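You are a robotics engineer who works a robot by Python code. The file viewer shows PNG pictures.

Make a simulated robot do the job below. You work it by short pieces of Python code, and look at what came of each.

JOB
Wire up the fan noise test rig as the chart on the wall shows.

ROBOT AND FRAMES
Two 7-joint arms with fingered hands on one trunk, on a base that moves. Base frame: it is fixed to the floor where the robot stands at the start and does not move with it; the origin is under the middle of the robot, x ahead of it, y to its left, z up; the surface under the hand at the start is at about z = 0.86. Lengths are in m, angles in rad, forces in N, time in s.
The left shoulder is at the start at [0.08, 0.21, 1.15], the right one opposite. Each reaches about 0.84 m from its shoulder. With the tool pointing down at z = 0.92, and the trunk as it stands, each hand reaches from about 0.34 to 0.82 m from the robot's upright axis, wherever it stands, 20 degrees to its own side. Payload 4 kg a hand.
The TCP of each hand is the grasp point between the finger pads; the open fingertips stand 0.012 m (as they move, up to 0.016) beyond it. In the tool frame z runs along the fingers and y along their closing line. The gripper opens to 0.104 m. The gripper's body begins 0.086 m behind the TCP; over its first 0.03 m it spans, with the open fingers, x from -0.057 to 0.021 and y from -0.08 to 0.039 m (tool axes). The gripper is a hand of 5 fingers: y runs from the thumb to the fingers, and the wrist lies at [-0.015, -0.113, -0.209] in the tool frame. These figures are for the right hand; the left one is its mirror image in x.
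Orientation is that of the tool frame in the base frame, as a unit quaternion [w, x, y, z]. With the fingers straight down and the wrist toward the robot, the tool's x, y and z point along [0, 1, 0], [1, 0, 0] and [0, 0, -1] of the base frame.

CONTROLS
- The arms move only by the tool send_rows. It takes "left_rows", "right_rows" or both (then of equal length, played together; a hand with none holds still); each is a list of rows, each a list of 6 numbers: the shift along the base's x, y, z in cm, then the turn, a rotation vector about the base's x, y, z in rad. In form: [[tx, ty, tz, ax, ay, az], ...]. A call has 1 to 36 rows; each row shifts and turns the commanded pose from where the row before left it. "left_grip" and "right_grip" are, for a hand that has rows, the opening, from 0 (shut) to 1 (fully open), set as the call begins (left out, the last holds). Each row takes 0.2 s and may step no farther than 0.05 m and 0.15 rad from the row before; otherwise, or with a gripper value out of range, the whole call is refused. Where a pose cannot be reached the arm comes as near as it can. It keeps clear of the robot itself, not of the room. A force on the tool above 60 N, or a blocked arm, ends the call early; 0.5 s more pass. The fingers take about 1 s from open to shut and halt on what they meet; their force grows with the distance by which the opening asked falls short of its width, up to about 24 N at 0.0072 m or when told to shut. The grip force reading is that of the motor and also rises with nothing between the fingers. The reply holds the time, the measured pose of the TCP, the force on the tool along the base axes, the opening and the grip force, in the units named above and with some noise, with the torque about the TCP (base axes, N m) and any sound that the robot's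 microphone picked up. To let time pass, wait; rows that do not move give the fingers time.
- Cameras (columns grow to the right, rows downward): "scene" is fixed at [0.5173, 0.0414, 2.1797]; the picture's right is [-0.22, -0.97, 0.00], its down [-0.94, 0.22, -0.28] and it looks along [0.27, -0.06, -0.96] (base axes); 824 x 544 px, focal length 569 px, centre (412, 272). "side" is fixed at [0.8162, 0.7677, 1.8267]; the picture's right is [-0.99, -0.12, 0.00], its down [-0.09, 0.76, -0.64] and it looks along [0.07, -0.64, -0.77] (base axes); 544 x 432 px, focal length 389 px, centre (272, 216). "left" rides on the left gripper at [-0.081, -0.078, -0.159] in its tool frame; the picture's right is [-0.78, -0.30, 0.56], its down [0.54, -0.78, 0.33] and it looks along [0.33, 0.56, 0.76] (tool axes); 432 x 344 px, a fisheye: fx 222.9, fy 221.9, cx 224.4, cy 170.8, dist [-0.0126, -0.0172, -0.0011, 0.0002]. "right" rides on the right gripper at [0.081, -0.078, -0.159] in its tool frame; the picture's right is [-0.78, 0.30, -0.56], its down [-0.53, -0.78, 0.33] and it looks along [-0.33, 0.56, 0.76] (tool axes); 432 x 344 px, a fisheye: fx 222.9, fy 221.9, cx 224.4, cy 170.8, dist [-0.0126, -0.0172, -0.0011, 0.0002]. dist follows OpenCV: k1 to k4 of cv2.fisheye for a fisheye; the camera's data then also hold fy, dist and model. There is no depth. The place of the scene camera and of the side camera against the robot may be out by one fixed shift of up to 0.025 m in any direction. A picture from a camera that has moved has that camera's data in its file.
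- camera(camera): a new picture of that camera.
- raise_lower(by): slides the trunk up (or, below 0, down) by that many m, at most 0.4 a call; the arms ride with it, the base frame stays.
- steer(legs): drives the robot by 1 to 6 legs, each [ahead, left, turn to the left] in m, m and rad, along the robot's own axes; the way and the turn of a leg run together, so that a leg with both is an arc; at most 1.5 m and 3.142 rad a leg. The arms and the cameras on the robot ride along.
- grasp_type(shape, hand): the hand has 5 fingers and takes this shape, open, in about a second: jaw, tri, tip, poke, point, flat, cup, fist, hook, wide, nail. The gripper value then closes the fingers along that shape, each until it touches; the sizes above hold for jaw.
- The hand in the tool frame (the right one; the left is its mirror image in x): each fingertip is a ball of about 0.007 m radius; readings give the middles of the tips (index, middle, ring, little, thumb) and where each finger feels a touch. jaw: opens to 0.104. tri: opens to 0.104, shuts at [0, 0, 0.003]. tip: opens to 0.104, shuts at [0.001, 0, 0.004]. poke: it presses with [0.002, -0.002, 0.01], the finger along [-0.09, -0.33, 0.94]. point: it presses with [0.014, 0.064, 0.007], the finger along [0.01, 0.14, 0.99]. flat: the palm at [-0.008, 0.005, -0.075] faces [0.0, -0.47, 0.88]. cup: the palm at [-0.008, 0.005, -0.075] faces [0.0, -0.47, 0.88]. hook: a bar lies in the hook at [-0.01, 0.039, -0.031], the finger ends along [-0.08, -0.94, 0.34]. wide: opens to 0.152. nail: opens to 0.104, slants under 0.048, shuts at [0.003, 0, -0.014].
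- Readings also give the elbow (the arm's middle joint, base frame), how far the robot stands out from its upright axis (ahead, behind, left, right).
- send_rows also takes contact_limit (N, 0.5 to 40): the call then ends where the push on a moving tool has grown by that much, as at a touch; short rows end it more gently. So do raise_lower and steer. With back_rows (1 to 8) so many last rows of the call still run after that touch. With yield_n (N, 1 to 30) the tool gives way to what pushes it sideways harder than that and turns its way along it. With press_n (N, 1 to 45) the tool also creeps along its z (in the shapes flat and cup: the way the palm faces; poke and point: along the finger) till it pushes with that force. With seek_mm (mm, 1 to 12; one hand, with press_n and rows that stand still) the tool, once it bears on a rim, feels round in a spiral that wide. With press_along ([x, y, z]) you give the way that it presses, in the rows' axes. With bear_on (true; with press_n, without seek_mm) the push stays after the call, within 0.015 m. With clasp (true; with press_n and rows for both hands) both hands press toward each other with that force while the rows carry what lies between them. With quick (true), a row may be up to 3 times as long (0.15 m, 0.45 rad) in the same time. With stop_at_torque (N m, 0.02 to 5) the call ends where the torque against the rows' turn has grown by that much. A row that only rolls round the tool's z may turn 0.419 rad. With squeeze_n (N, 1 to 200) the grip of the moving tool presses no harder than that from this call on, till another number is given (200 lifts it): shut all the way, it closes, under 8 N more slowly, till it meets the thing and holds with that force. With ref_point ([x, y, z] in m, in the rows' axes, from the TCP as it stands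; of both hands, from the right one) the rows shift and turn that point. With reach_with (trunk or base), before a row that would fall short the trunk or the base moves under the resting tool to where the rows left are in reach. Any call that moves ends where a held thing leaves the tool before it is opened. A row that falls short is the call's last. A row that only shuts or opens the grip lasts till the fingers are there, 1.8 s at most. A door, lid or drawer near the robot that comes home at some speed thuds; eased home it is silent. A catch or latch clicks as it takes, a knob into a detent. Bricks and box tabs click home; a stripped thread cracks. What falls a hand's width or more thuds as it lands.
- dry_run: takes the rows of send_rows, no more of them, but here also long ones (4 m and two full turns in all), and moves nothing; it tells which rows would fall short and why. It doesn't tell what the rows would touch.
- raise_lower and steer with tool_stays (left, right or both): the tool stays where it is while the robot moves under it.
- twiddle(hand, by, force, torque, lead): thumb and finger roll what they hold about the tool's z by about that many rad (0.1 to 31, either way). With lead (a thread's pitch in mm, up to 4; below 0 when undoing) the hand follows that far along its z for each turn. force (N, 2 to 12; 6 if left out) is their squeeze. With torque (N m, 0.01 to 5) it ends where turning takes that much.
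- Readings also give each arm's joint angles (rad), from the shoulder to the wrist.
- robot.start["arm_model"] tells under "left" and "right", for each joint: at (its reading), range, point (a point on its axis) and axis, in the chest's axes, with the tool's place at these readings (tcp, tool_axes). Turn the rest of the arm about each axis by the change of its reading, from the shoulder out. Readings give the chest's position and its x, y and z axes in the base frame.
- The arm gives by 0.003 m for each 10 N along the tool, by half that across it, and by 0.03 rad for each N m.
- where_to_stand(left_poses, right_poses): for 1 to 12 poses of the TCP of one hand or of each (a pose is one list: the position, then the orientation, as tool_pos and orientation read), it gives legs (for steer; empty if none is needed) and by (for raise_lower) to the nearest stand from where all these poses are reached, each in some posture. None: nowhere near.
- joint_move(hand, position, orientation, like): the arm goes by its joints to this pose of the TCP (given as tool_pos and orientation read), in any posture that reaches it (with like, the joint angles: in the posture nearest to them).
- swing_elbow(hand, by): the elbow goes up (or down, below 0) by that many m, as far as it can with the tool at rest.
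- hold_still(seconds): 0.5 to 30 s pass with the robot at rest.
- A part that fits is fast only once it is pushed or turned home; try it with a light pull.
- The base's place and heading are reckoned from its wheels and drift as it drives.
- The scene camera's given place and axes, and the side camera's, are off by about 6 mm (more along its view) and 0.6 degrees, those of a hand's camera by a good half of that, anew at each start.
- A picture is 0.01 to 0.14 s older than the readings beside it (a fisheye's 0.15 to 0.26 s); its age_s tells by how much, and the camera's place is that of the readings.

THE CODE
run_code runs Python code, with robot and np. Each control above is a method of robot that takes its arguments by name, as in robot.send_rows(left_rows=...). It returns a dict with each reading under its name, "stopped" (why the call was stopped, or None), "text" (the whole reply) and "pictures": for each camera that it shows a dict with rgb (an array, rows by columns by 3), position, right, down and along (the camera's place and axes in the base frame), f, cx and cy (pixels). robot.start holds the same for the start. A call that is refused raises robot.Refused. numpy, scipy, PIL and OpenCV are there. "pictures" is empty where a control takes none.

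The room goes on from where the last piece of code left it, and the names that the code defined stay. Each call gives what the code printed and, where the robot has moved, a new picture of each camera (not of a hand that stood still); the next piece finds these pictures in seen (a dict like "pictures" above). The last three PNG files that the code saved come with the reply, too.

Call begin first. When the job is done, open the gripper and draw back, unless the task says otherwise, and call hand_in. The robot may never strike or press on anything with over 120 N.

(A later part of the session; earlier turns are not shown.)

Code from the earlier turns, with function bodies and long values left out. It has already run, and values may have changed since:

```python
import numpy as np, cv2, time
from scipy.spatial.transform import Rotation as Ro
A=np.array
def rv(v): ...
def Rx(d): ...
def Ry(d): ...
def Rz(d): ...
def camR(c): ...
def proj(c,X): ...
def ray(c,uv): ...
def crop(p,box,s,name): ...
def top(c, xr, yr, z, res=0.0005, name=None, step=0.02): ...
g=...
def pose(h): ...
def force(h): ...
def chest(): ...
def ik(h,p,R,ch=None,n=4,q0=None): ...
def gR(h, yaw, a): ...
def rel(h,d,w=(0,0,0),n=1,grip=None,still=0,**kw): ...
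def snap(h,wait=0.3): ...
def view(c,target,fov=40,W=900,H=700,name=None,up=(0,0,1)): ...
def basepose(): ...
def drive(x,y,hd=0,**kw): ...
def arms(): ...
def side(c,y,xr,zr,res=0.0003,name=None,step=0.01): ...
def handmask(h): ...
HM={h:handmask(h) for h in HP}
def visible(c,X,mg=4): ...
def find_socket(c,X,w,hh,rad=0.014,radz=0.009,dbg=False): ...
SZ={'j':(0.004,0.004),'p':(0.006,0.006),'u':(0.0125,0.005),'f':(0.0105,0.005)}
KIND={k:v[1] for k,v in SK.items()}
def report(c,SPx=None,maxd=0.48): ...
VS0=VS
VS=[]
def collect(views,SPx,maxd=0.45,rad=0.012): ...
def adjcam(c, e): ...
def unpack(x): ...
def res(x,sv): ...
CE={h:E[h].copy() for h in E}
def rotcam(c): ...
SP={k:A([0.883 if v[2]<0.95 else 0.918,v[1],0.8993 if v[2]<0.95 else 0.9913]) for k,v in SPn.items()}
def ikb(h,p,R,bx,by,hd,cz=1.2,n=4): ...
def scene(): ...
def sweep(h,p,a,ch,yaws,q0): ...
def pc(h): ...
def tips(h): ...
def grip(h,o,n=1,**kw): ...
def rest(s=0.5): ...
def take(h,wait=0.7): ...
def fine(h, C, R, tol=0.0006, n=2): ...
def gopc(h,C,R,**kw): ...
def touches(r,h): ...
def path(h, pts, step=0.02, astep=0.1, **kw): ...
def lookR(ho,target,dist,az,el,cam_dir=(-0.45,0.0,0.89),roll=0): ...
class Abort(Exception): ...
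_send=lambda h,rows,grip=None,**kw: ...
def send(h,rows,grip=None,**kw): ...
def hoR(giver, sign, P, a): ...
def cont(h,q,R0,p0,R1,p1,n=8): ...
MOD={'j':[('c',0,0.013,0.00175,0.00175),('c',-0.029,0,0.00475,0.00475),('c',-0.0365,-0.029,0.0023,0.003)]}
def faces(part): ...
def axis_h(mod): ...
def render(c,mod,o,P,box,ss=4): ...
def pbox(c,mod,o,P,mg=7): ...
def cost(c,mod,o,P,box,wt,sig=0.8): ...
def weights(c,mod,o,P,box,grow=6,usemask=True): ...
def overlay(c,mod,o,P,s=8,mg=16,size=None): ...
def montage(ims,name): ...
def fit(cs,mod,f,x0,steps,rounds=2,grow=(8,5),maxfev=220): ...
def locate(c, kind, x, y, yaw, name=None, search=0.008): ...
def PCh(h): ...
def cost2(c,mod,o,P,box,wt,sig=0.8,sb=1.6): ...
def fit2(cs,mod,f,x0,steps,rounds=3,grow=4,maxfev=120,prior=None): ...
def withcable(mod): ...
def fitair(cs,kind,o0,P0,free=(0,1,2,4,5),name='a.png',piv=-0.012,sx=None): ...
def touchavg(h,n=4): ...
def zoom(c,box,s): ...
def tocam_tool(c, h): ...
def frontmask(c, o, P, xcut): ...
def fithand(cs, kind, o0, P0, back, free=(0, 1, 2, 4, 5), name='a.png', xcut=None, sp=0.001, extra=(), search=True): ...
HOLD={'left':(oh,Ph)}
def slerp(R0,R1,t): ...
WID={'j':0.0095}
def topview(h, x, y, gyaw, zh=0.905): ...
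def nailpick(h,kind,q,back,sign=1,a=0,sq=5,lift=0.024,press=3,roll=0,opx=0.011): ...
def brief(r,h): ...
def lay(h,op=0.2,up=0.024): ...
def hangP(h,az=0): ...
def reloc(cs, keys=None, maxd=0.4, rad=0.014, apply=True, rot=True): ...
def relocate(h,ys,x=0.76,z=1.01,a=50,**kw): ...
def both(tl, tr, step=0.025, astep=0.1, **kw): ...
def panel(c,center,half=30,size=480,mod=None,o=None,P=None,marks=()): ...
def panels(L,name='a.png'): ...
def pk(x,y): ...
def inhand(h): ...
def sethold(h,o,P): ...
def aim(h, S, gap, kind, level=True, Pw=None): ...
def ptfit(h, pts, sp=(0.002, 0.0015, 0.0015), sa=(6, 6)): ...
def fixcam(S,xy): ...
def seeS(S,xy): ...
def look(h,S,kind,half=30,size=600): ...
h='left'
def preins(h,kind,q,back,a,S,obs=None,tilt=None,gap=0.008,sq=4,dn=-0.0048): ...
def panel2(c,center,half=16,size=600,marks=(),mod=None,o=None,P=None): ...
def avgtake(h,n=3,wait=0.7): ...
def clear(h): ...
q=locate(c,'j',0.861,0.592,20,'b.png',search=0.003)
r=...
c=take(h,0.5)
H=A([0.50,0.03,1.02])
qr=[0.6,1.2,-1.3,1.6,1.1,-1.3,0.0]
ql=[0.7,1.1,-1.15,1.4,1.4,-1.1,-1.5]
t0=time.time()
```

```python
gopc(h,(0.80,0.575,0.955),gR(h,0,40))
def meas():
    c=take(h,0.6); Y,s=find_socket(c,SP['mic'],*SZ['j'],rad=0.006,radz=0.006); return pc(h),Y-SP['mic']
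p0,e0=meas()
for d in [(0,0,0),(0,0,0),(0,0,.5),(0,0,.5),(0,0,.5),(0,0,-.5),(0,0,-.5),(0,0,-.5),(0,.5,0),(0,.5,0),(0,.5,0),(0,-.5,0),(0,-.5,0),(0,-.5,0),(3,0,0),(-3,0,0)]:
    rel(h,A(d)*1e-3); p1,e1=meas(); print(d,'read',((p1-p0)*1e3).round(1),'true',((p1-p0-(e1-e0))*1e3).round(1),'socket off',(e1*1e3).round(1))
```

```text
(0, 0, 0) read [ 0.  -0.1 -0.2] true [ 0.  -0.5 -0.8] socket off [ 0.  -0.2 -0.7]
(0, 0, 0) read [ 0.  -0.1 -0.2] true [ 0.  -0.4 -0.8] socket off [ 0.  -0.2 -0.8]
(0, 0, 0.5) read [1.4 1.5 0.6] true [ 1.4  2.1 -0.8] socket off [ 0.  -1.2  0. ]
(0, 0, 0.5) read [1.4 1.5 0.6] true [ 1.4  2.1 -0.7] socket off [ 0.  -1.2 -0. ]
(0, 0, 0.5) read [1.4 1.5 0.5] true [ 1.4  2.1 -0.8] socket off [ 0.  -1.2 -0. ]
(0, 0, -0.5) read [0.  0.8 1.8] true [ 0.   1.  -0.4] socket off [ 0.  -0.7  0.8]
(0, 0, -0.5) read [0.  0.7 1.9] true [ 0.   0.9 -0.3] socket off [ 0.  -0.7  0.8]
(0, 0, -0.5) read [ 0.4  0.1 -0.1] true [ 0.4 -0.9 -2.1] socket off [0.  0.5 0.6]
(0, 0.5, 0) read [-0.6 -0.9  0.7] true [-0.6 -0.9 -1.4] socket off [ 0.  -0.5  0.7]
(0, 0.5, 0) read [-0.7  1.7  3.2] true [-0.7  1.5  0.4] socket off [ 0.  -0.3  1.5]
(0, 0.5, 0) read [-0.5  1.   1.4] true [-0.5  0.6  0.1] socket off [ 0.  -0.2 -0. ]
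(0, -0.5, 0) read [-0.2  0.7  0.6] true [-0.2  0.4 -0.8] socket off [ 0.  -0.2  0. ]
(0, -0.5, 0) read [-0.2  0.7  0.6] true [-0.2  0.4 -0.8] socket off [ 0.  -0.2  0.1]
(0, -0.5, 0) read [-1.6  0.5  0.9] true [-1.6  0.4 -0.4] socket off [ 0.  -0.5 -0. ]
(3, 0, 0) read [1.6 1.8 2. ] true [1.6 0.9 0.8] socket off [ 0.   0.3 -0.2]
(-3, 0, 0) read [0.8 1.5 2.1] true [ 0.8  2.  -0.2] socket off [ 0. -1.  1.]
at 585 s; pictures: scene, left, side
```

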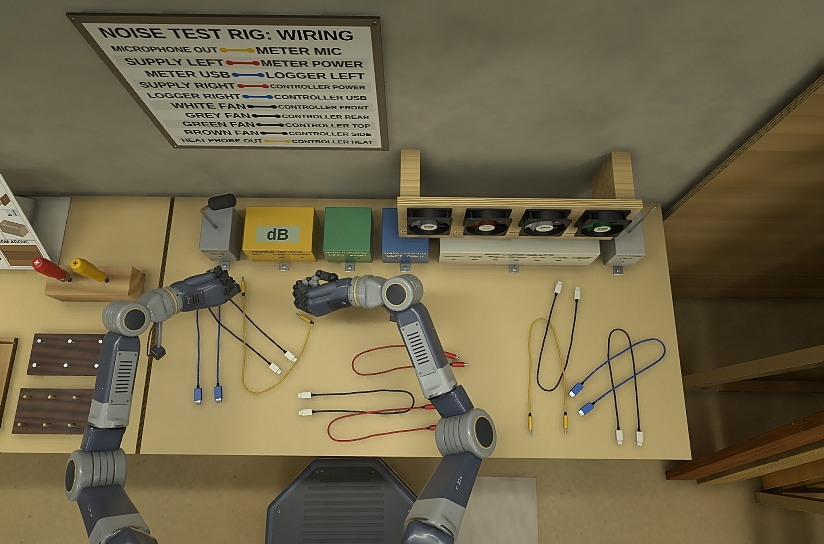

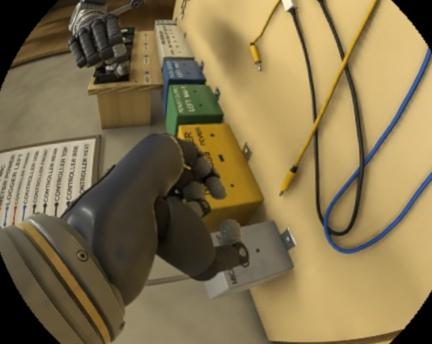

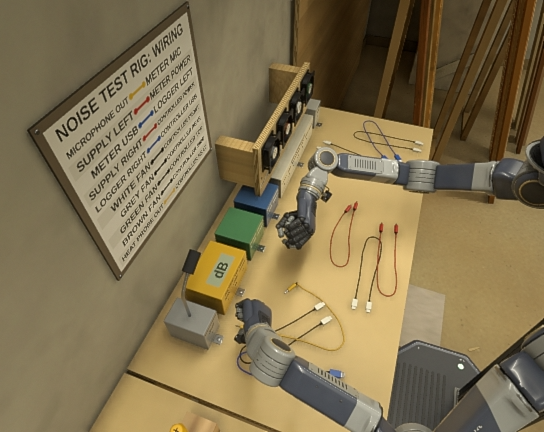

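```python
c0=take(h,0.6); 
def meas2():
    c=take(h,0.6); cc=dict(c0,rgb=c['rgb']); Y=[find_socket(cc,SP[k],*SZ[KIND[k]],rad=0.007,radz=0.007)[0]-SP[k] for k in ('mic','mUSB')]
    return pc(h),A(Y),c['position']
p0,e0,k0=meas2(); tot=np.zeros(3)
for d in [(0,0,.5)]*5+[(0,0,-.5)]*5+[(0,.5,0)]*5+[(0,-.5,0)]*5+[(0,0,2),(0,0,-2),(0,2,0),(0,-2,0)]:
    rel(h,A(d)*1e-3); tot+=d; p1,e1,k1=meas2(); print(tot,'read',((p1-p0)*1e3).round(1),'cam',((k1-k0)*1e3).round(1),'pix',(-(e1-e0)[:,1:]*1e3).round(1).tolist())
```

```text
[0.  0.  0.5] read [0. 0. 0.] cam [-0.  0.  0.] pix [[-0.0, -0.0], [0.0, 0.0]]
[0. 0. 1.] read [0. 0. 0.] cam [ 0.  -0.1  0. ] pix [[-0.0, -0.0], [0.0, 0.0]]
[0.  0.  1.5] read [-0.8  0.3  1.2] cam [-1.1  0.3  2.3] pix [[-0.7, 0.6], [-1.3, 0.7]]
[0. 0. 2.] read [-1.3 -0.5  0.1] cam [-2.3  0.4  1.4] pix [[-1.1, 0.9], [-1.6, 1.0]]
[0.  0.  2.5] read [-1.3 -0.5  0.1] cam [-2.4  0.3  1.3] pix [[-1.1, 0.9], [-1.6, 0.9]]
[0. 0. 2.] read [-1.3 -0.5  0.1] cam [-2.3  0.4  1.4] pix [[-1.2, 0.9], [-1.6, 0.9]]
[0.  0.  1.5] read [-1.3 -0.5  0.1] cam [-2.4  0.3  1.3] pix [[-1.1, 0.8], [-1.6, 0.9]]
[0. 0. 1.] read [-0.7 -0.5 -0.1] cam [-0.8 -1.2 -0.4] pix [[-1.1, 0.4], [-1.3, 0.4]]
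[0.  0.  0.5] read [-0.7 -0.5 -0.1] cam [-0.8 -1.2 -0.4] pix [[-1.1, 0.4], [-1.3, 0.3]]
[0. 0. 0.] read [-0.4 -0.4 -1.1] cam [ 0.5 -0.4 -1.1] pix [[-1.0, -0.1], [-0.9, -0.1]]
[0.  0.5 0. ] read [-0.4 -0.4 -1.2] cam [ 0.5 -0.4 -1.1] pix [[-1.0, -0.1], [-1.0, -0.2]]
[0. 1. 0.] read [-1.1 -0.8 -2.5] cam [-0.7 -0.6 -1. ] pix [[-0.1, -0.4], [0.2, -0.4]]
[0.  1.5 0. ] read [ 0.   0.3 -1.2] cam [-0.5  1.   1. ] pix [[0.6, -0.1], [0.6, -0.1]]
[0. 2. 0.] read [-1.1  1.2 -0.5] cam [-1.9  0.8  0.6] pix [[0.9, -0.4], [0.5, -0.4]]
[0.  2.5 0. ] read [-1.1  1.2 -0.4] cam [-1.9  0.8  0.7] pix [[0.8, -0.4], [0.6, -0.4]]
[0. 2. 0.] read [-1.4  1.  -2.3] cam [-0.6  2.5 -1.5] pix [[0.5, -1.2], [0.3, -1.2]]
[0.  1.5 0. ] read [-1.4  1.1 -2.3] cam [-0.6  2.5 -1.4] pix [[0.4, -1.2], [0.2, -1.2]]
[0. 1. 0.] read [-1.2  0.5 -2.1] cam [-0.2  0.3 -0.9] pix [[-0.0, -0.9], [-0.1, -0.9]]
[0.  0.5 0. ] read [-1.1  0.5 -1.7] cam [ 0.  -0.2 -0.7] pix [[-0.5, -0.6], [-0.3, -0.7]]
[0. 0. 0.] read [-0.8 -0.1 -1.5] cam [-1.   0.5 -0. ] pix [[-0.9, -0.4], [-0.7, -0.4]]
[0. 0. 2.] read [-0.1  0.1  0.2] cam [-1.8 -0.   0.9] pix [[-0.8, 1.9], [-1.1, 1.9]]
[0. 0. 0.] read [-0.9  0.1 -1.1] cam [-1.2 -0.9  0.2] pix [[-0.7, -0.4], [-0.7, -0.3]]
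[0. 2. 0.] read [-0.7  1.3 -1.9] cam [-0.9  0.7 -0.4] pix [[0.9, -1.1], [0.8, -1.2]]
[0. 0. 0.] read [-0.2 -1.4 -1.7] cam [-2.5 -0.2 -0.6] pix [[-1.8, -0.6], [-2.2, -0.7]]
at 611 s; pictures: scene, side
```

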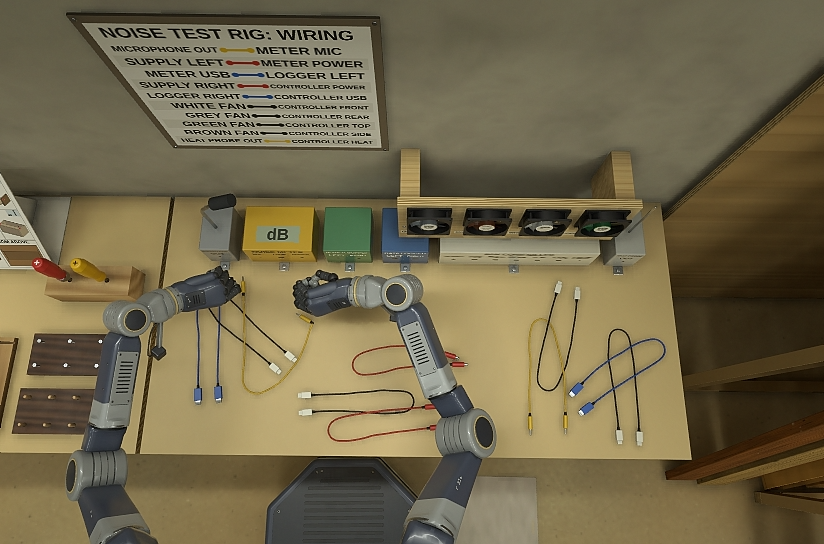

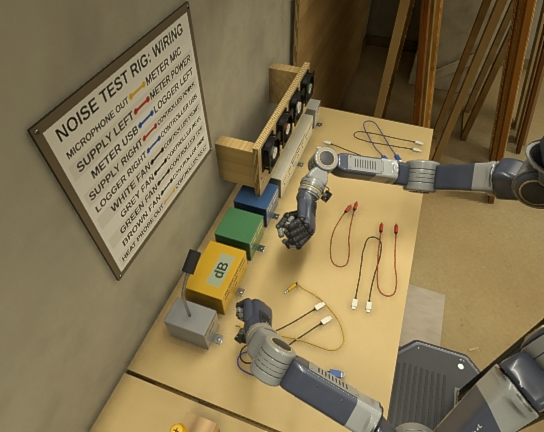

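```python
lib14 = r'''
OTH={'left':'right','right':'left'}; SX={'left':-1,'right':1}
def slerp(R0,R1,t): return rv(Ro.from_matrix(R1@R0.T).as_rotvec()*t)@R0
def hoP(giver,sign):
    P=Rx(-55) if sign>0 else Rz(-12)@Ry(35)@Rx(-100)
    if giver=='left':
        M=A([1,-1,1.]); p,n=P[:,0]*M,P[:,2]*M; P=np.stack([p,np.cross(n,p),n],1)
    return P
def give_pick(h,kind,q,sign,back=0.0055):
    nailpick(h,kind,q,back,sign=sign)
    grip(h,0,2,squeeze_n=8)
    p=A([SX[h]*sign,0,0.]); n=A([0,0,1.])
    HOLD[h]=(A([SX[h]*0.003,-0.002,-0.0122+(axis_h(MOD[kind])-0.00475)*-1])+back*p,np.stack([p,np.cross(n,p),n],1))
def present(h,kind,sign,H,a=40,back=0.022,via=None):
    rc=OTH[h]; P=hoP(h,sign); RG,RR=hoR(h,sign,P,a); C0=pc(h); R0=pose(h)[1]; H=A(H)
    m=C0*0.6+H*0.4; m[2]=0.965
    path(h,[(A([C0[0],C0[1],0.92]),R0),(m,slerp(R0,RG,0.12)),(H-[0,0,0.01],slerp(R0,RG,0.5)),(H,RG)],step=0.016,astep=0.1)
    o,Pp=inhand(h); n=P[:,2]; C=o-back*P[:,0]
    gopc(rc,C+0.12*n,RR,grip=(WID[kind]+0.014)/0.104,step=0.03); gopc(rc,C+0.04*n,RR,step=0.02)
    g.ho=dict(h=h,rc=rc,kind=kind,a=a,back=back,RR=RR); holook(); arms()
def holook(half=28):
    h,rc,kind=g.ho['h'],g.ho['rc'],g.ho['kind']; c1=take(rc); c2=take(h,0); o,P=inhand(h)
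    panels([panel(c_,o-0.014*P[:,0],half,560,MOD[kind],o,P) for c_ in (c1,c2)]); g.ho['cams']=(c1,c2)
def ho_in(dn=-0.001,turn=1.0):
    h,rc=g.ho['h'],g.ho['rc']; o,P=inhand(h); RR=slerp(g.ho['RR'],P@gR(rc,0,g.ho['a']),turn); g.ho['RR']=RR
    C=o-g.ho['back']*P[:,0]-dn*P[:,2]-RR@A([0,-0.0015,0])
    d=np.linalg.norm(C-pc(rc))
    if d>0.015: gopc(rc,C+0.014*P[:,2],RR,step=0.012)
    gopc(rc,C,RR,step=0.005); fine(rc,C,RR,n=1,tol=0.0012); holook()
def ho_off():
    # where the plug's axis lies from the taking hand's pinch centre, plug axes (mm)
    o,P=inhand(g.ho['h']); rc=g.ho['rc']; return (P.T@(o-g.ho['back']*P[:,0]-pc(rc))*1e3).round(1)
def ho_close(sq=8):
    h,rc=g.ho['h'],g.ho['rc']; o,P=inhand(h); sethold(rc,o,P)
    oo,PP=HOLD[rc]; oo[1]-=(oo-g.ho['back']*PP[:,0])[1]+0.002
    r=grip(rc,0,5,squeeze_n=sq); brief(r,rc); brief(r,h)
    if not r.get(rc+'_touch') or g.st[rc+'_opening']<0.0015: raise Abort('no hold')
def ho_release():
    h,rc=g.ho['h'],g.ho['rc']; o,P=inhand(h)
    r=grip(h,(WID[g.ho['kind']]+0.012)/0.104,2); r=rel(h,-0.035*P[:,2]+0.008*P[:,0],n=3); brief(r,rc)
'''
open('lib14.py','w').write(lib14); exec(lib14)
gopc('left',(0.66,0.62,1.05),gR('left',0,40))
h='right'; R0=pose(h)[1]; R1=gR(h,-105,0)
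path(h,[(A([0.72,0.30,1.03]),gR(h,-30,30)),(A([0.76,0.33,0.96]),R1)],step=0.035,astep=0.13,grip=0.2)
c=topview(h,0.765,0.395,-105); top(c,(0.70,0.83),(0.33,0.47),0.8655,0.0003,'b.png',0.01)
```

```text
at 619 s; pictures: scene, right, left, side, b.png
```

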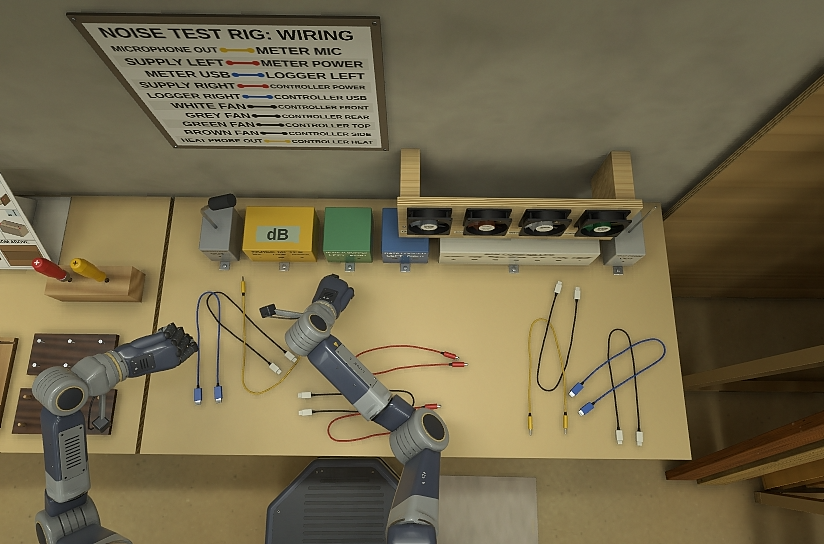

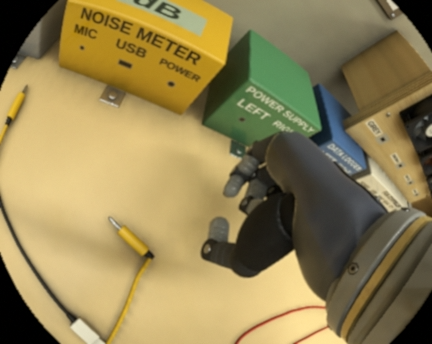

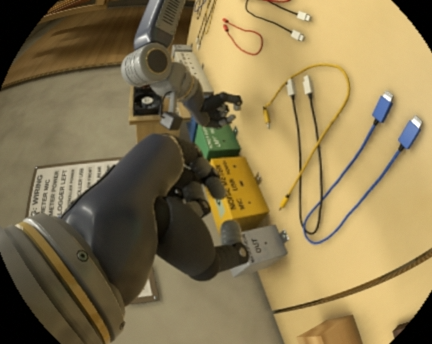

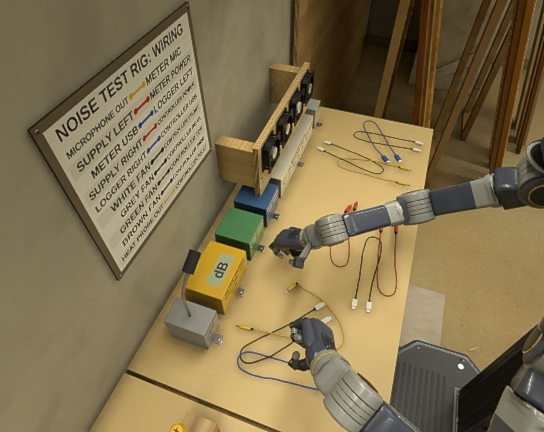

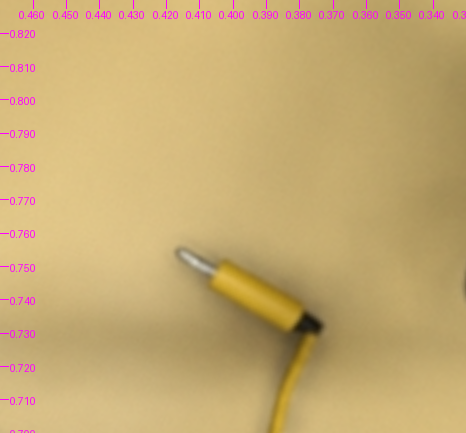

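```python
q=locate(c,'j',0.748,0.405,60,None,search=0.003)
give_pick('right','j',q,+1)
present('right','j',+1,(0.69,0.39,1.03))
```

```text
plug front [0.7487 0.4065] yaw 60.0 cost 203
  tipz 0.8669 0.8676 open 0.0205 gf 0.0 F [-0.4  0.2  3.4] touch i[ 6.5 14.3 -7. ]
  tipz 0.8666 0.8683 open 0.0062 gf 5.0 F [0.7 0.6 2.7] touch i[  4.9   6.2 -10.9] t[  2.9  -5.9 -14. ]
  tipz 0.8900 0.8917 open 0.0062 gf 4.6 F [0.5 0.6 0.3] touch i[  4.7   3.4 -12.5] t[  2.8  -6.4 -13.7]
low elbow [0.3776 0.1785 0.9481]
low elbow [0.3019 0.6797 0.9483]
low elbow [0.2894 0.6443 0.9297]
left tcp [0.687 0.418 1.049] elbow [0.291 0.645 0.935] q [0.862, 0.377, -0.871, 1.688, 1.803, -0.948, -1.625]
right tcp [0.689 0.401 1.037] elbow [0.378 0.178 0.948] q [-0.237, 0.557, 0.318, 1.173, 1.374, -1.623, 1.705]
chest [0.1616 0.35   1.2165] base [0.1611 0.3487 0.6875]
at 641 s; pictures: scene, right, left, side, a.png
```

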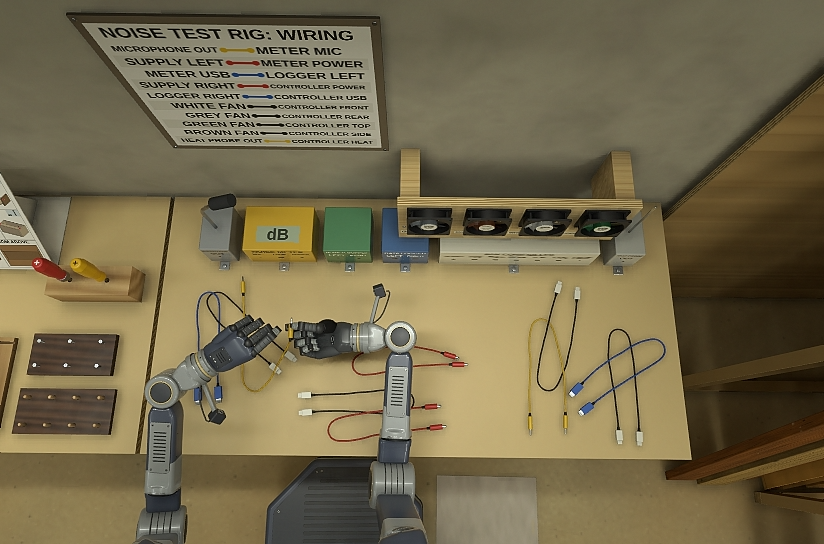

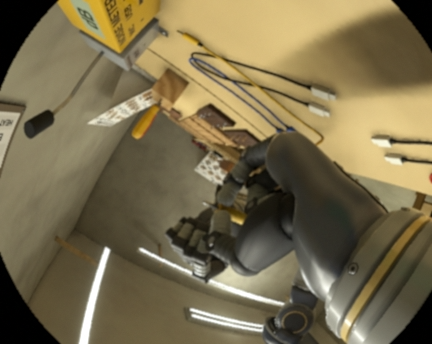

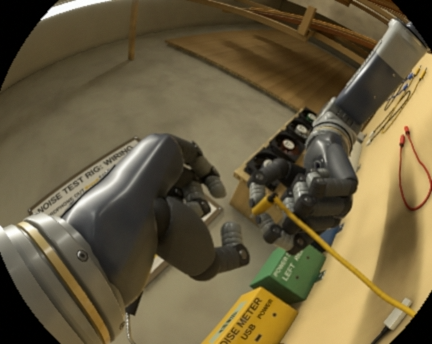

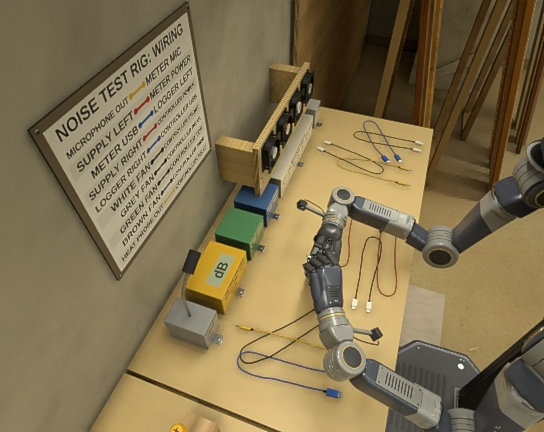

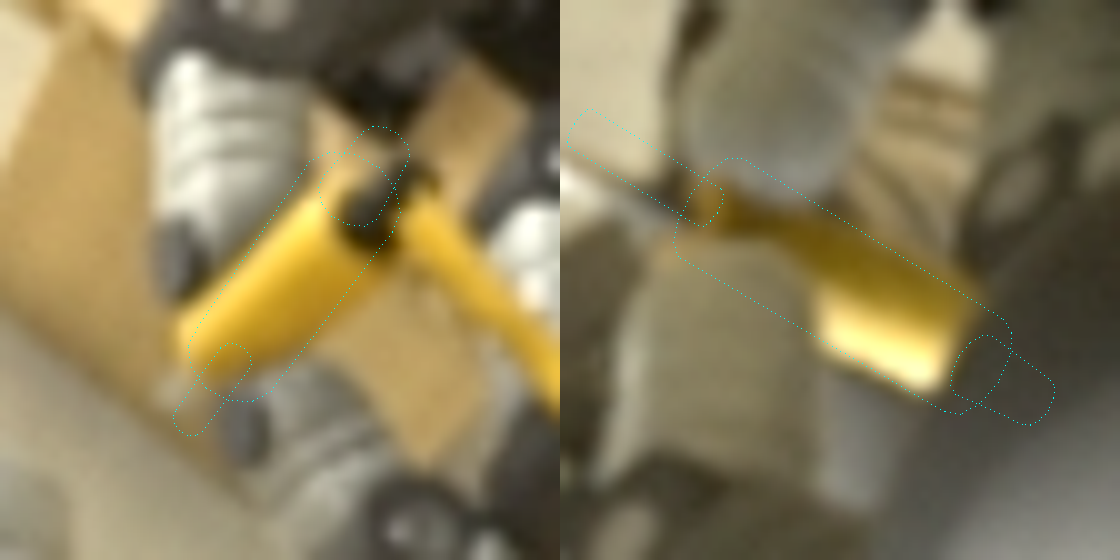

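```python
ptfit('right',[(-0.0305,(372,215)),(0.012,(172,392)),(0.0,(215,345)),(0.0,(680,232)),(0.010,(578,178)),(-0.024,(925,345))],sp=(0.002,0.002,0.002),sa=(10,10))
ho_in(); print(ho_off(),force('left'),force('right'))
```

```text
pt fit shift [ 1.3 -1.9  0.1] pitch,yaw [-2.9 -6.3] res px [-0.7 -1.2 -0.5 -0.1  0.2 -0.1  0.5 -0.4 -0.   0.3 -0.  -1.5]
low elbow [0.284  0.6316 0.9304]
low elbow [0.2829 0.6294 0.9274]
[-1.2  2.2 -2.5] [-0.4816  0.7058  0.1   ] [ 0.0713 -0.2914 -0.7   ]
at 645 s; pictures: scene, left, side, a.png
```

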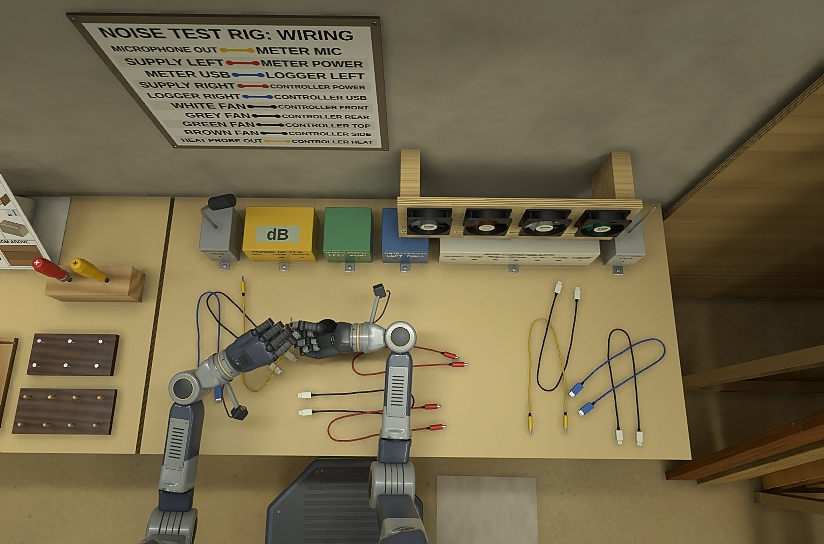

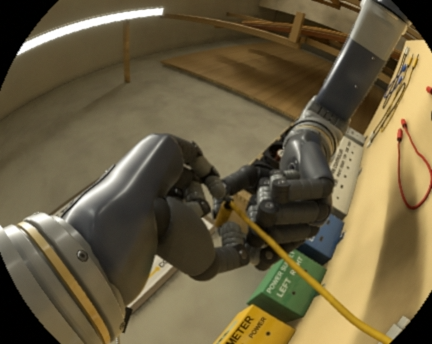

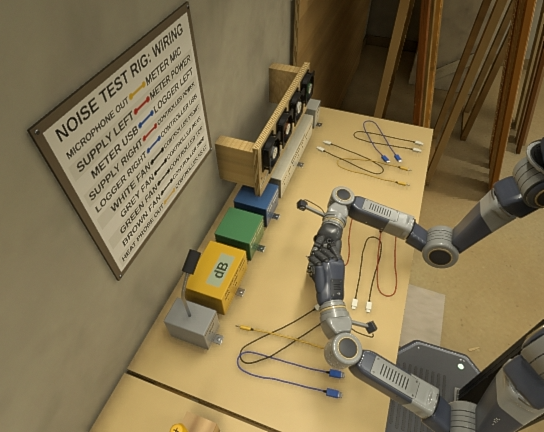

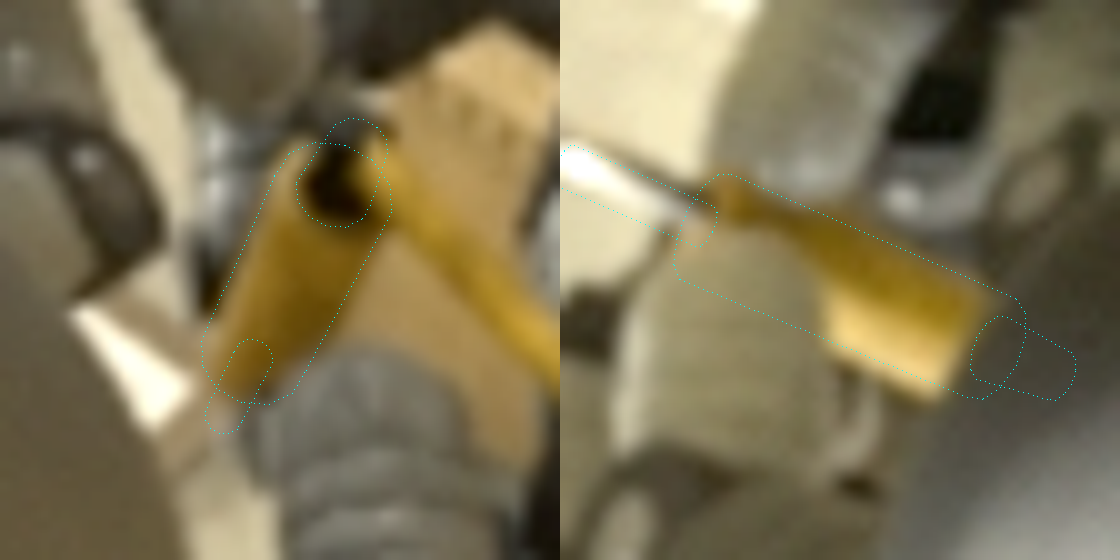

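```python
def blob(c,uv,r=3.5):
    a=c['rgb'].astype(float).max(2); u,v=np.meshgrid(np.arange(432),np.arange(344)); uv=A(uv,float)
    for i in range(4):
        m=np.hypot(u-uv[0],v-uv[1])<=r; lo,hi=a[m].min(),a[m].max(); w=np.clip(lo+0.4*(hi-lo)-a,0,None)*m
        uv=A([(w*u).sum(),(w*v).sum()])/w.sum()
    return uv
def seat(rc,c,a,back,kind,uv=None):
    # offset of the plug's rear (relief) from the pinch centre, in plug axes, from the hand's own picture
    ct=tocam_tool(c,rc); Pt=gR(rc,0,a).T; s=MOD[kind][1][1]-0.0015+back
    X0=PCh(rc)+s*Pt[:,0]-0.0015*Pt[:,2]
    uv=blob(ct,proj(ct,X0) if uv is None else uv); d=Pt.T@ray(ct,uv); p=Pt.T@(ct['position']-PCh(rc)); X=p+d*(s-p[0])/d[0]
    return (X[1:]*1e3).round(1),uv.round(1)
c1=g.ho['cams'][0]; print(tocam_tool(c1,'left')['position'],seat('left',c1,40,0.022,'j',pk(335,185)[1]))
o,P=inhand('right'); rel('left',-0.0018*P[:,2]); c1=take('left'); print(tocam_tool(c1,'left')['position'],seat('left',c1,40,0.022,'j'))
ho_close(8); c1=take('left',0.5); print(seat('left',c1,40,0.022,'j')); crop(c1,(190,170,270,250),6,'a.png')
```

```text
[-0.0808 -0.0756 -0.1569] (array([ 1.7, -2.6]), array([226.9, 205.1]))
[-0.0784 -0.0757 -0.1581] (array([0.4, 0.2]), array([225.7, 203. ]))
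  tipz 1.0390 1.0227 open 0.0056 gf 3.9 F [-1.7  0.7 -0.5] touch i[ -2.9   2.4 -14.8] t[ -1.5  -7.9 -14. ]
  tipz 1.0221 1.0380 open 0.0047 gf 8.2 F [-0.4 -0.2  0.3] touch i[  3.5   2.9 -10.7] t[  4.5  -6.1 -14.2]
(array([ 1. , -0.6]), array([225.1, 203.7]))
at 649 s; pictures: scene, left, side, a.png
```

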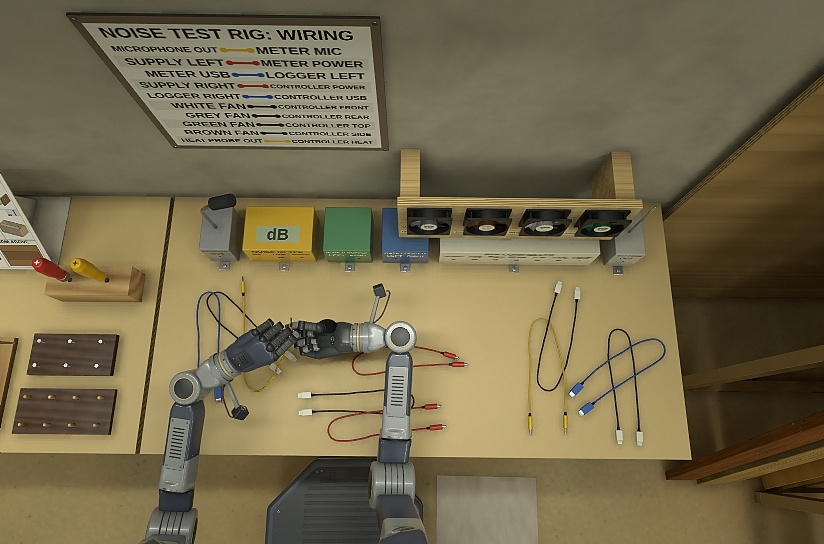

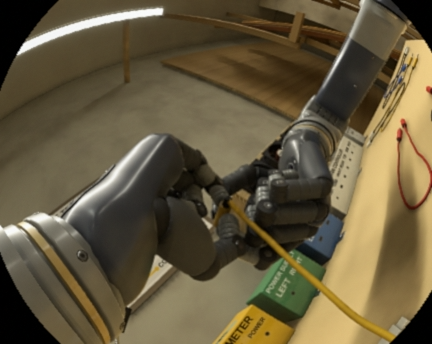

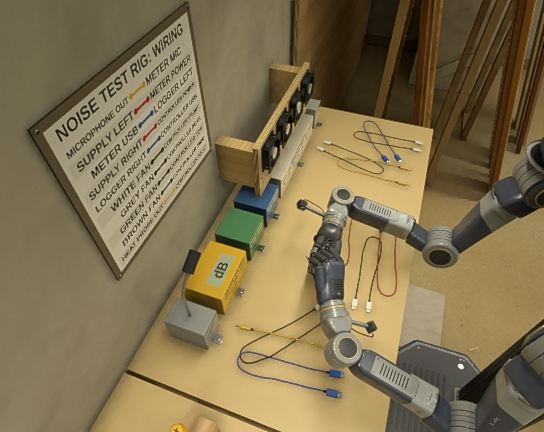

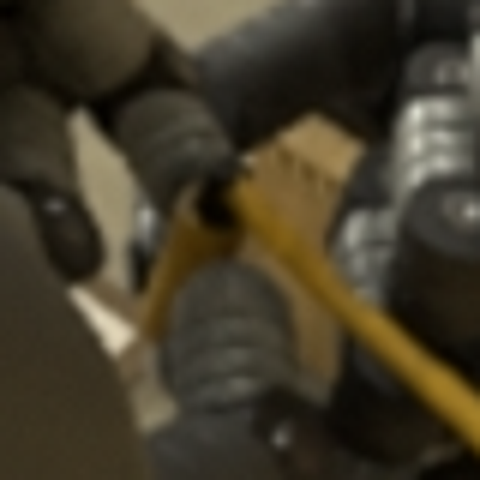

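```python
lib15 = r'''
try: MOUNT
except NameError: MOUNT={'left':[],'right':[]}
def _addmount(c):
    MOUNT[c['hand']].append((c['tR'].T@(c['position']-c['tp']),c['tR'].T@camR(c)))
def mount(h):
    return np.mean([m[0] for m in MOUNT[h]],0),Ro.from_matrix([m[1] for m in MOUNT[h]]).mean().as_matrix()
def take(h,wait=0.7):
    # the camera is tied to the hand's reading by the mean mount, so things in the hand are seen free of noise
    if wait: rest(wait)
    c=adjcam(snap(h,0),CE[h]); c['hand']=h; c['tp'],c['tR']=pose(h)
    if wait and (not MOUNT[h] or np.linalg.norm(c['tR'].T@(c['position']-c['tp'])-MOUNT[h][-1][0])>2e-4): _addmount(c)
    mp,mR=mount(h); c['raw']=(c['position'],camR(c)); c['position']=c['tp']+c['tR']@mp; c['right'],c['down'],c['along']=(c['tR']@mR).T
    return c
'''
open('lib15.py','w').write(lib15); exec(lib15)
for c_ in VS+VS0:
    _addmount(adjcam(c_,CE[c_['hand']]))
for hh in MOUNT: print(hh,mount(hh)[0],np.std([m[0] for m in MOUNT[hh]],0),np.std([Ro.from_matrix(m[1]@mount(hh)[1].T).as_rotvec() for m in MOUNT[hh]],0),len(MOUNT[hh]))
print(seat('left',take('left',0),40,0.022,'j'))
grip('left',0.17,2); o,P=inhand('right'); rel('left',0.0015*P[:,2]); print(seat('left',take('left'),40,0.022,'j'))
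ho_close(8); c1=take('left',0.5); print(seat('left',c1,40,0.022,'j')); crop(c1,(190,170,270,250),6,'a.png')
```

```text
left [-0.0799 -0.0751 -0.1578] [0.0009 0.0009 0.0006] [0.0015 0.0015 0.0013] 16
right [ 0.0789 -0.0783 -0.1592] [0.0008 0.0007 0.0009] [0.0015 0.0016 0.0015] 18
(array([ 0.2, -0.3]), array([225.1, 203.8]))
(array([ 0.8, -1.4]), array([226.7, 204.3]))
  tipz 1.0385 1.0232 open 0.0049 gf 4.1 F [-0.4  1.6  0.1] touch i[ -3.6   3.2 -13.9] t[ -2.8  -6.5 -13.9]
  tipz 1.0221 1.0371 open 0.0038 gf 8.4 F [ 0.6  1.4 -0.6] touch i[  2.4   2.8 -11.1] t[  2.1  -6.4 -13.1]
(array([ 0. , -2.5]), array([227.7, 203.3]))
at 654 s; pictures: scene, side, a.png
```

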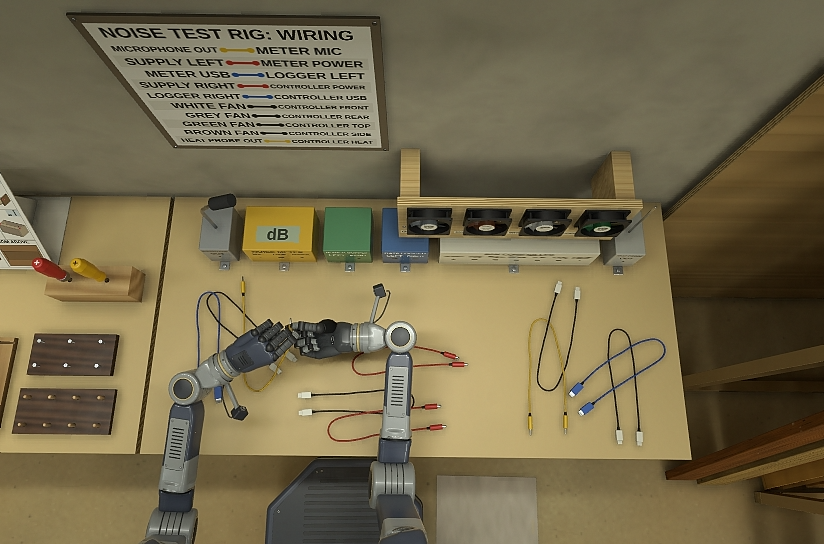

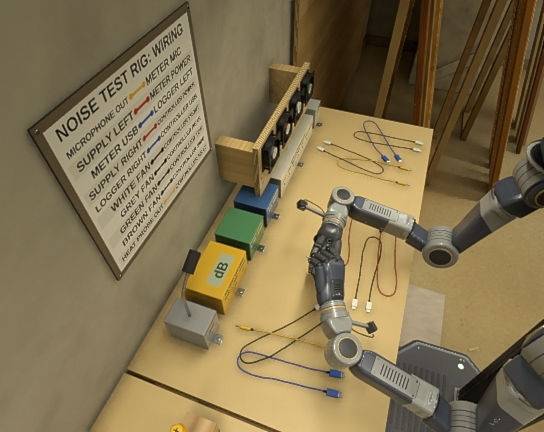

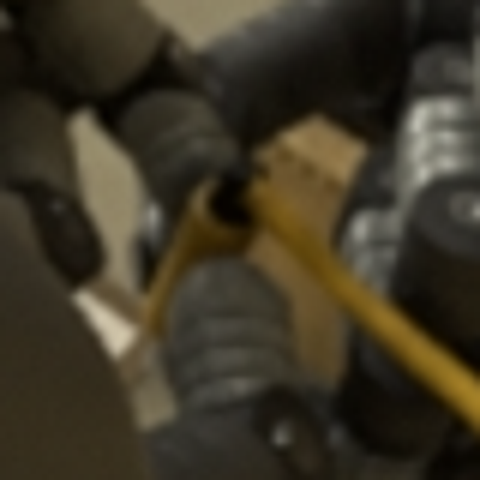

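```python
r=grip('left',0,2,squeeze_n=9); brief(r,'left')
ho_release(); r=grip('left',0,2,squeeze_n=10); brief(r,'left')
h='left'; Sm=SP['mic']+A([0,0,-0.0005]); Ct,Rt=aim(h,Sm,0.009,'j'); R0=pose(h)[1]; print(Ct,np.degrees(Ro.from_matrix(Rt@gR(h,0,40).T).as_rotvec()))
r=path(h,[(A([0.72,0.47,1.01]),slerp(R0,Rt,0.6)),(A([0.80,0.58,0.93]),Rt),(Ct-[0.008,0,0],Rt),(Ct,Rt)],step=0.02,astep=0.11); brief(r,h)
def own(h,S,kind,half=26,size=640,n=3,wait=0.6):
    c=take(h,wait); c['rgb']=np.mean([c['rgb']]+[snap(h,0)['rgb'] for i in range(n-1)],0).astype(np.uint8); o,P=inhand(h)
    print('tip-socket mm',((o+MOD[kind][0][2]*P[:,0]-S)*1e3).round(1))
    panels([panel(c,o-0.008*P[:,0],half,size,MOD[kind],o,P,[S]),panel2(c,o+MOD[kind][0][2]*P[:,0],14,size,[S])]); return c
c=own(h,Sm,'j'); print(seat(h,c,40,0.022,'j')); arms()
```

```text
tipz 1.0387 1.0232 open 0.0042 gf 4.1 F [-0.7  0.3  0.2] touch i[ -3.8   2.6 -14.2] t[ -2.   -7.5 -14.2]
  tipz 1.0385 1.0230 open 0.0043 gf 3.7 F [-0.1  0.5  0.6] touch i[ -4.2   2.9 -13.6] t[ -3.   -6.9 -14.2]
  tipz 1.0385 1.0230 open 0.0043 gf 4.8 F [ 0.2 -0.3 -0.1] touch i[ -3.4   2.2 -14.3] t[ -3.   -7.1 -14.3]
[0.8386 0.5967 0.8996] [ 0.0433 -0.1383  0.1967]
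  tipz 0.8971 0.9006 open 0.0043 gf 4.9 F [-0.  -0.8 -0.6] touch i[ -4.2   3.7 -14.3] t[ -3.5  -7.7 -13.9]
tip-socket mm [-8.7 -0.1  1.9]
(array([ 0.7, -3.2]), array([228.7, 203.9]))
left tcp [0.85  0.597 0.892] elbow [0.424 0.719 1.046] q [0.625, 0.998, -0.911, 0.833, 1.503, -1.051, -2.042]
right tcp [0.698 0.372 1.019] elbow [0.384 0.171 0.954] q [-0.166, 0.574, 0.328, 1.089, 1.365, -1.686, 1.632]
chest [0.162  0.3496 1.2166] base [0.1611 0.3487 0.6875]
at 663 s; pictures: scene, right, left, side, a.png
```

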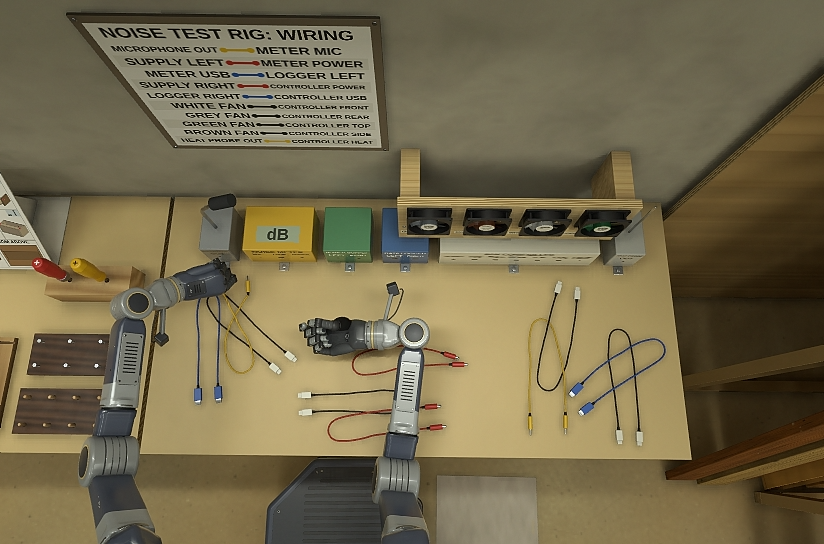

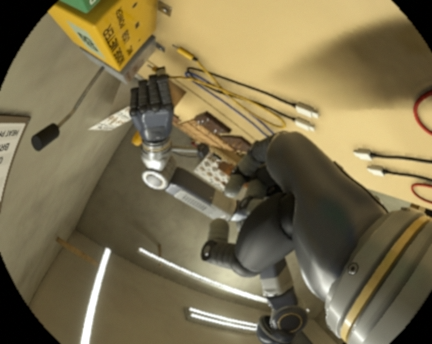

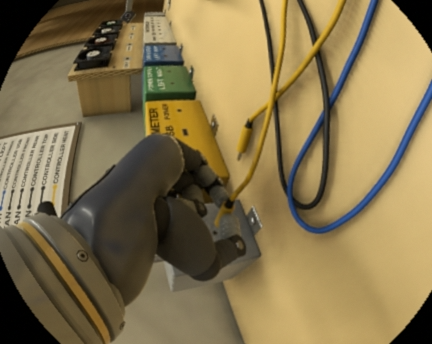

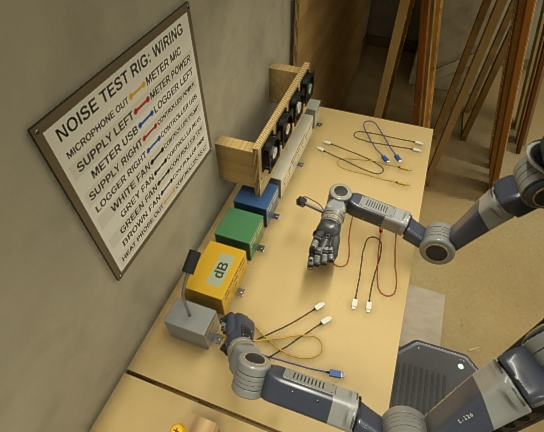

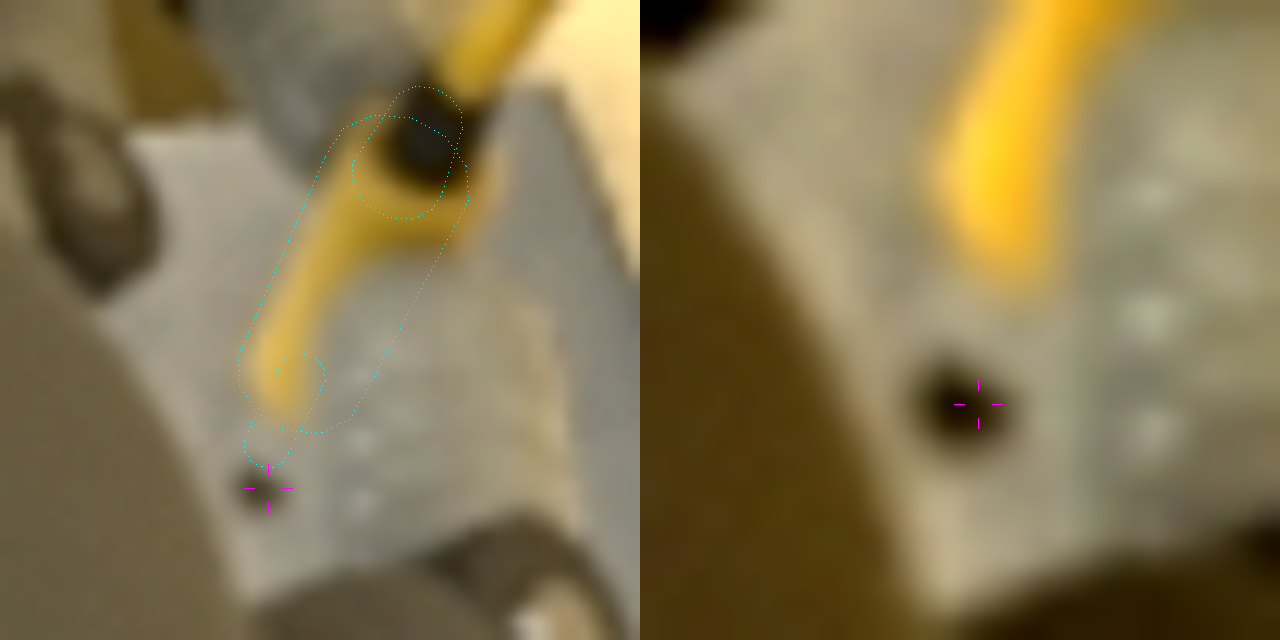

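```python
Sm=seeS(Sm,(260,492))
ptfit(h,[(-0.0305,(422,148)),(0.0,(311,370))],sp=(0.001,0.002,0.002))
r=grip(h,0,2,squeeze_n=18); brief(r,h)
Ct,Rt=aim(h,Sm,0.002,'j',level=False); print(Ct-pc(h)); rel(h,Ct-pc(h),n=2)
def depth(h,S,kind):
    o,P=inhand(h); return ((o+MOD[kind][0][2]*P[:,0]-S)*1e3).round(1)
r=rel(h,[0.012,0,0],n=8,contact_limit=2.5); brief(r,h); print(depth(h,Sm,'j'))
c=own(h,Sm,'j')
```

```text
socket seen off by [0.  0.2 0.7]
pt fit shift [-0.2 -0.7 -1.3] pitch,yaw [-1.5  1.5] res px [-0.1  0.1 -0.  -0. ]
  tipz 0.8996 0.9018 open 0.0042 gf 8.1 F [ 0.1 -0.1  0.6] touch i[ -3.6   3.1 -13.4] t[ -2.7  -6.8 -14.7]
[ 0.0071  0.0001 -0.0008]
  tipz 0.8985 0.8989 open 0.0035 gf 10.8 F [-1.6 -2.3 -0.4] touch i[ -2.4   2.  -10.4] t[ -4.4  -7.2 -15.3] stopped in row 8 (left hand): the force on the tool changed by as much as was asked; the commanded pose now lies on the row's line, as far along as the tool got
[ 8.5 -2.5 -1.1]
tip-socket mm [ 8.6 -2.9 -1.2]
at 668 s; pictures: scene, left, side, a.png
```

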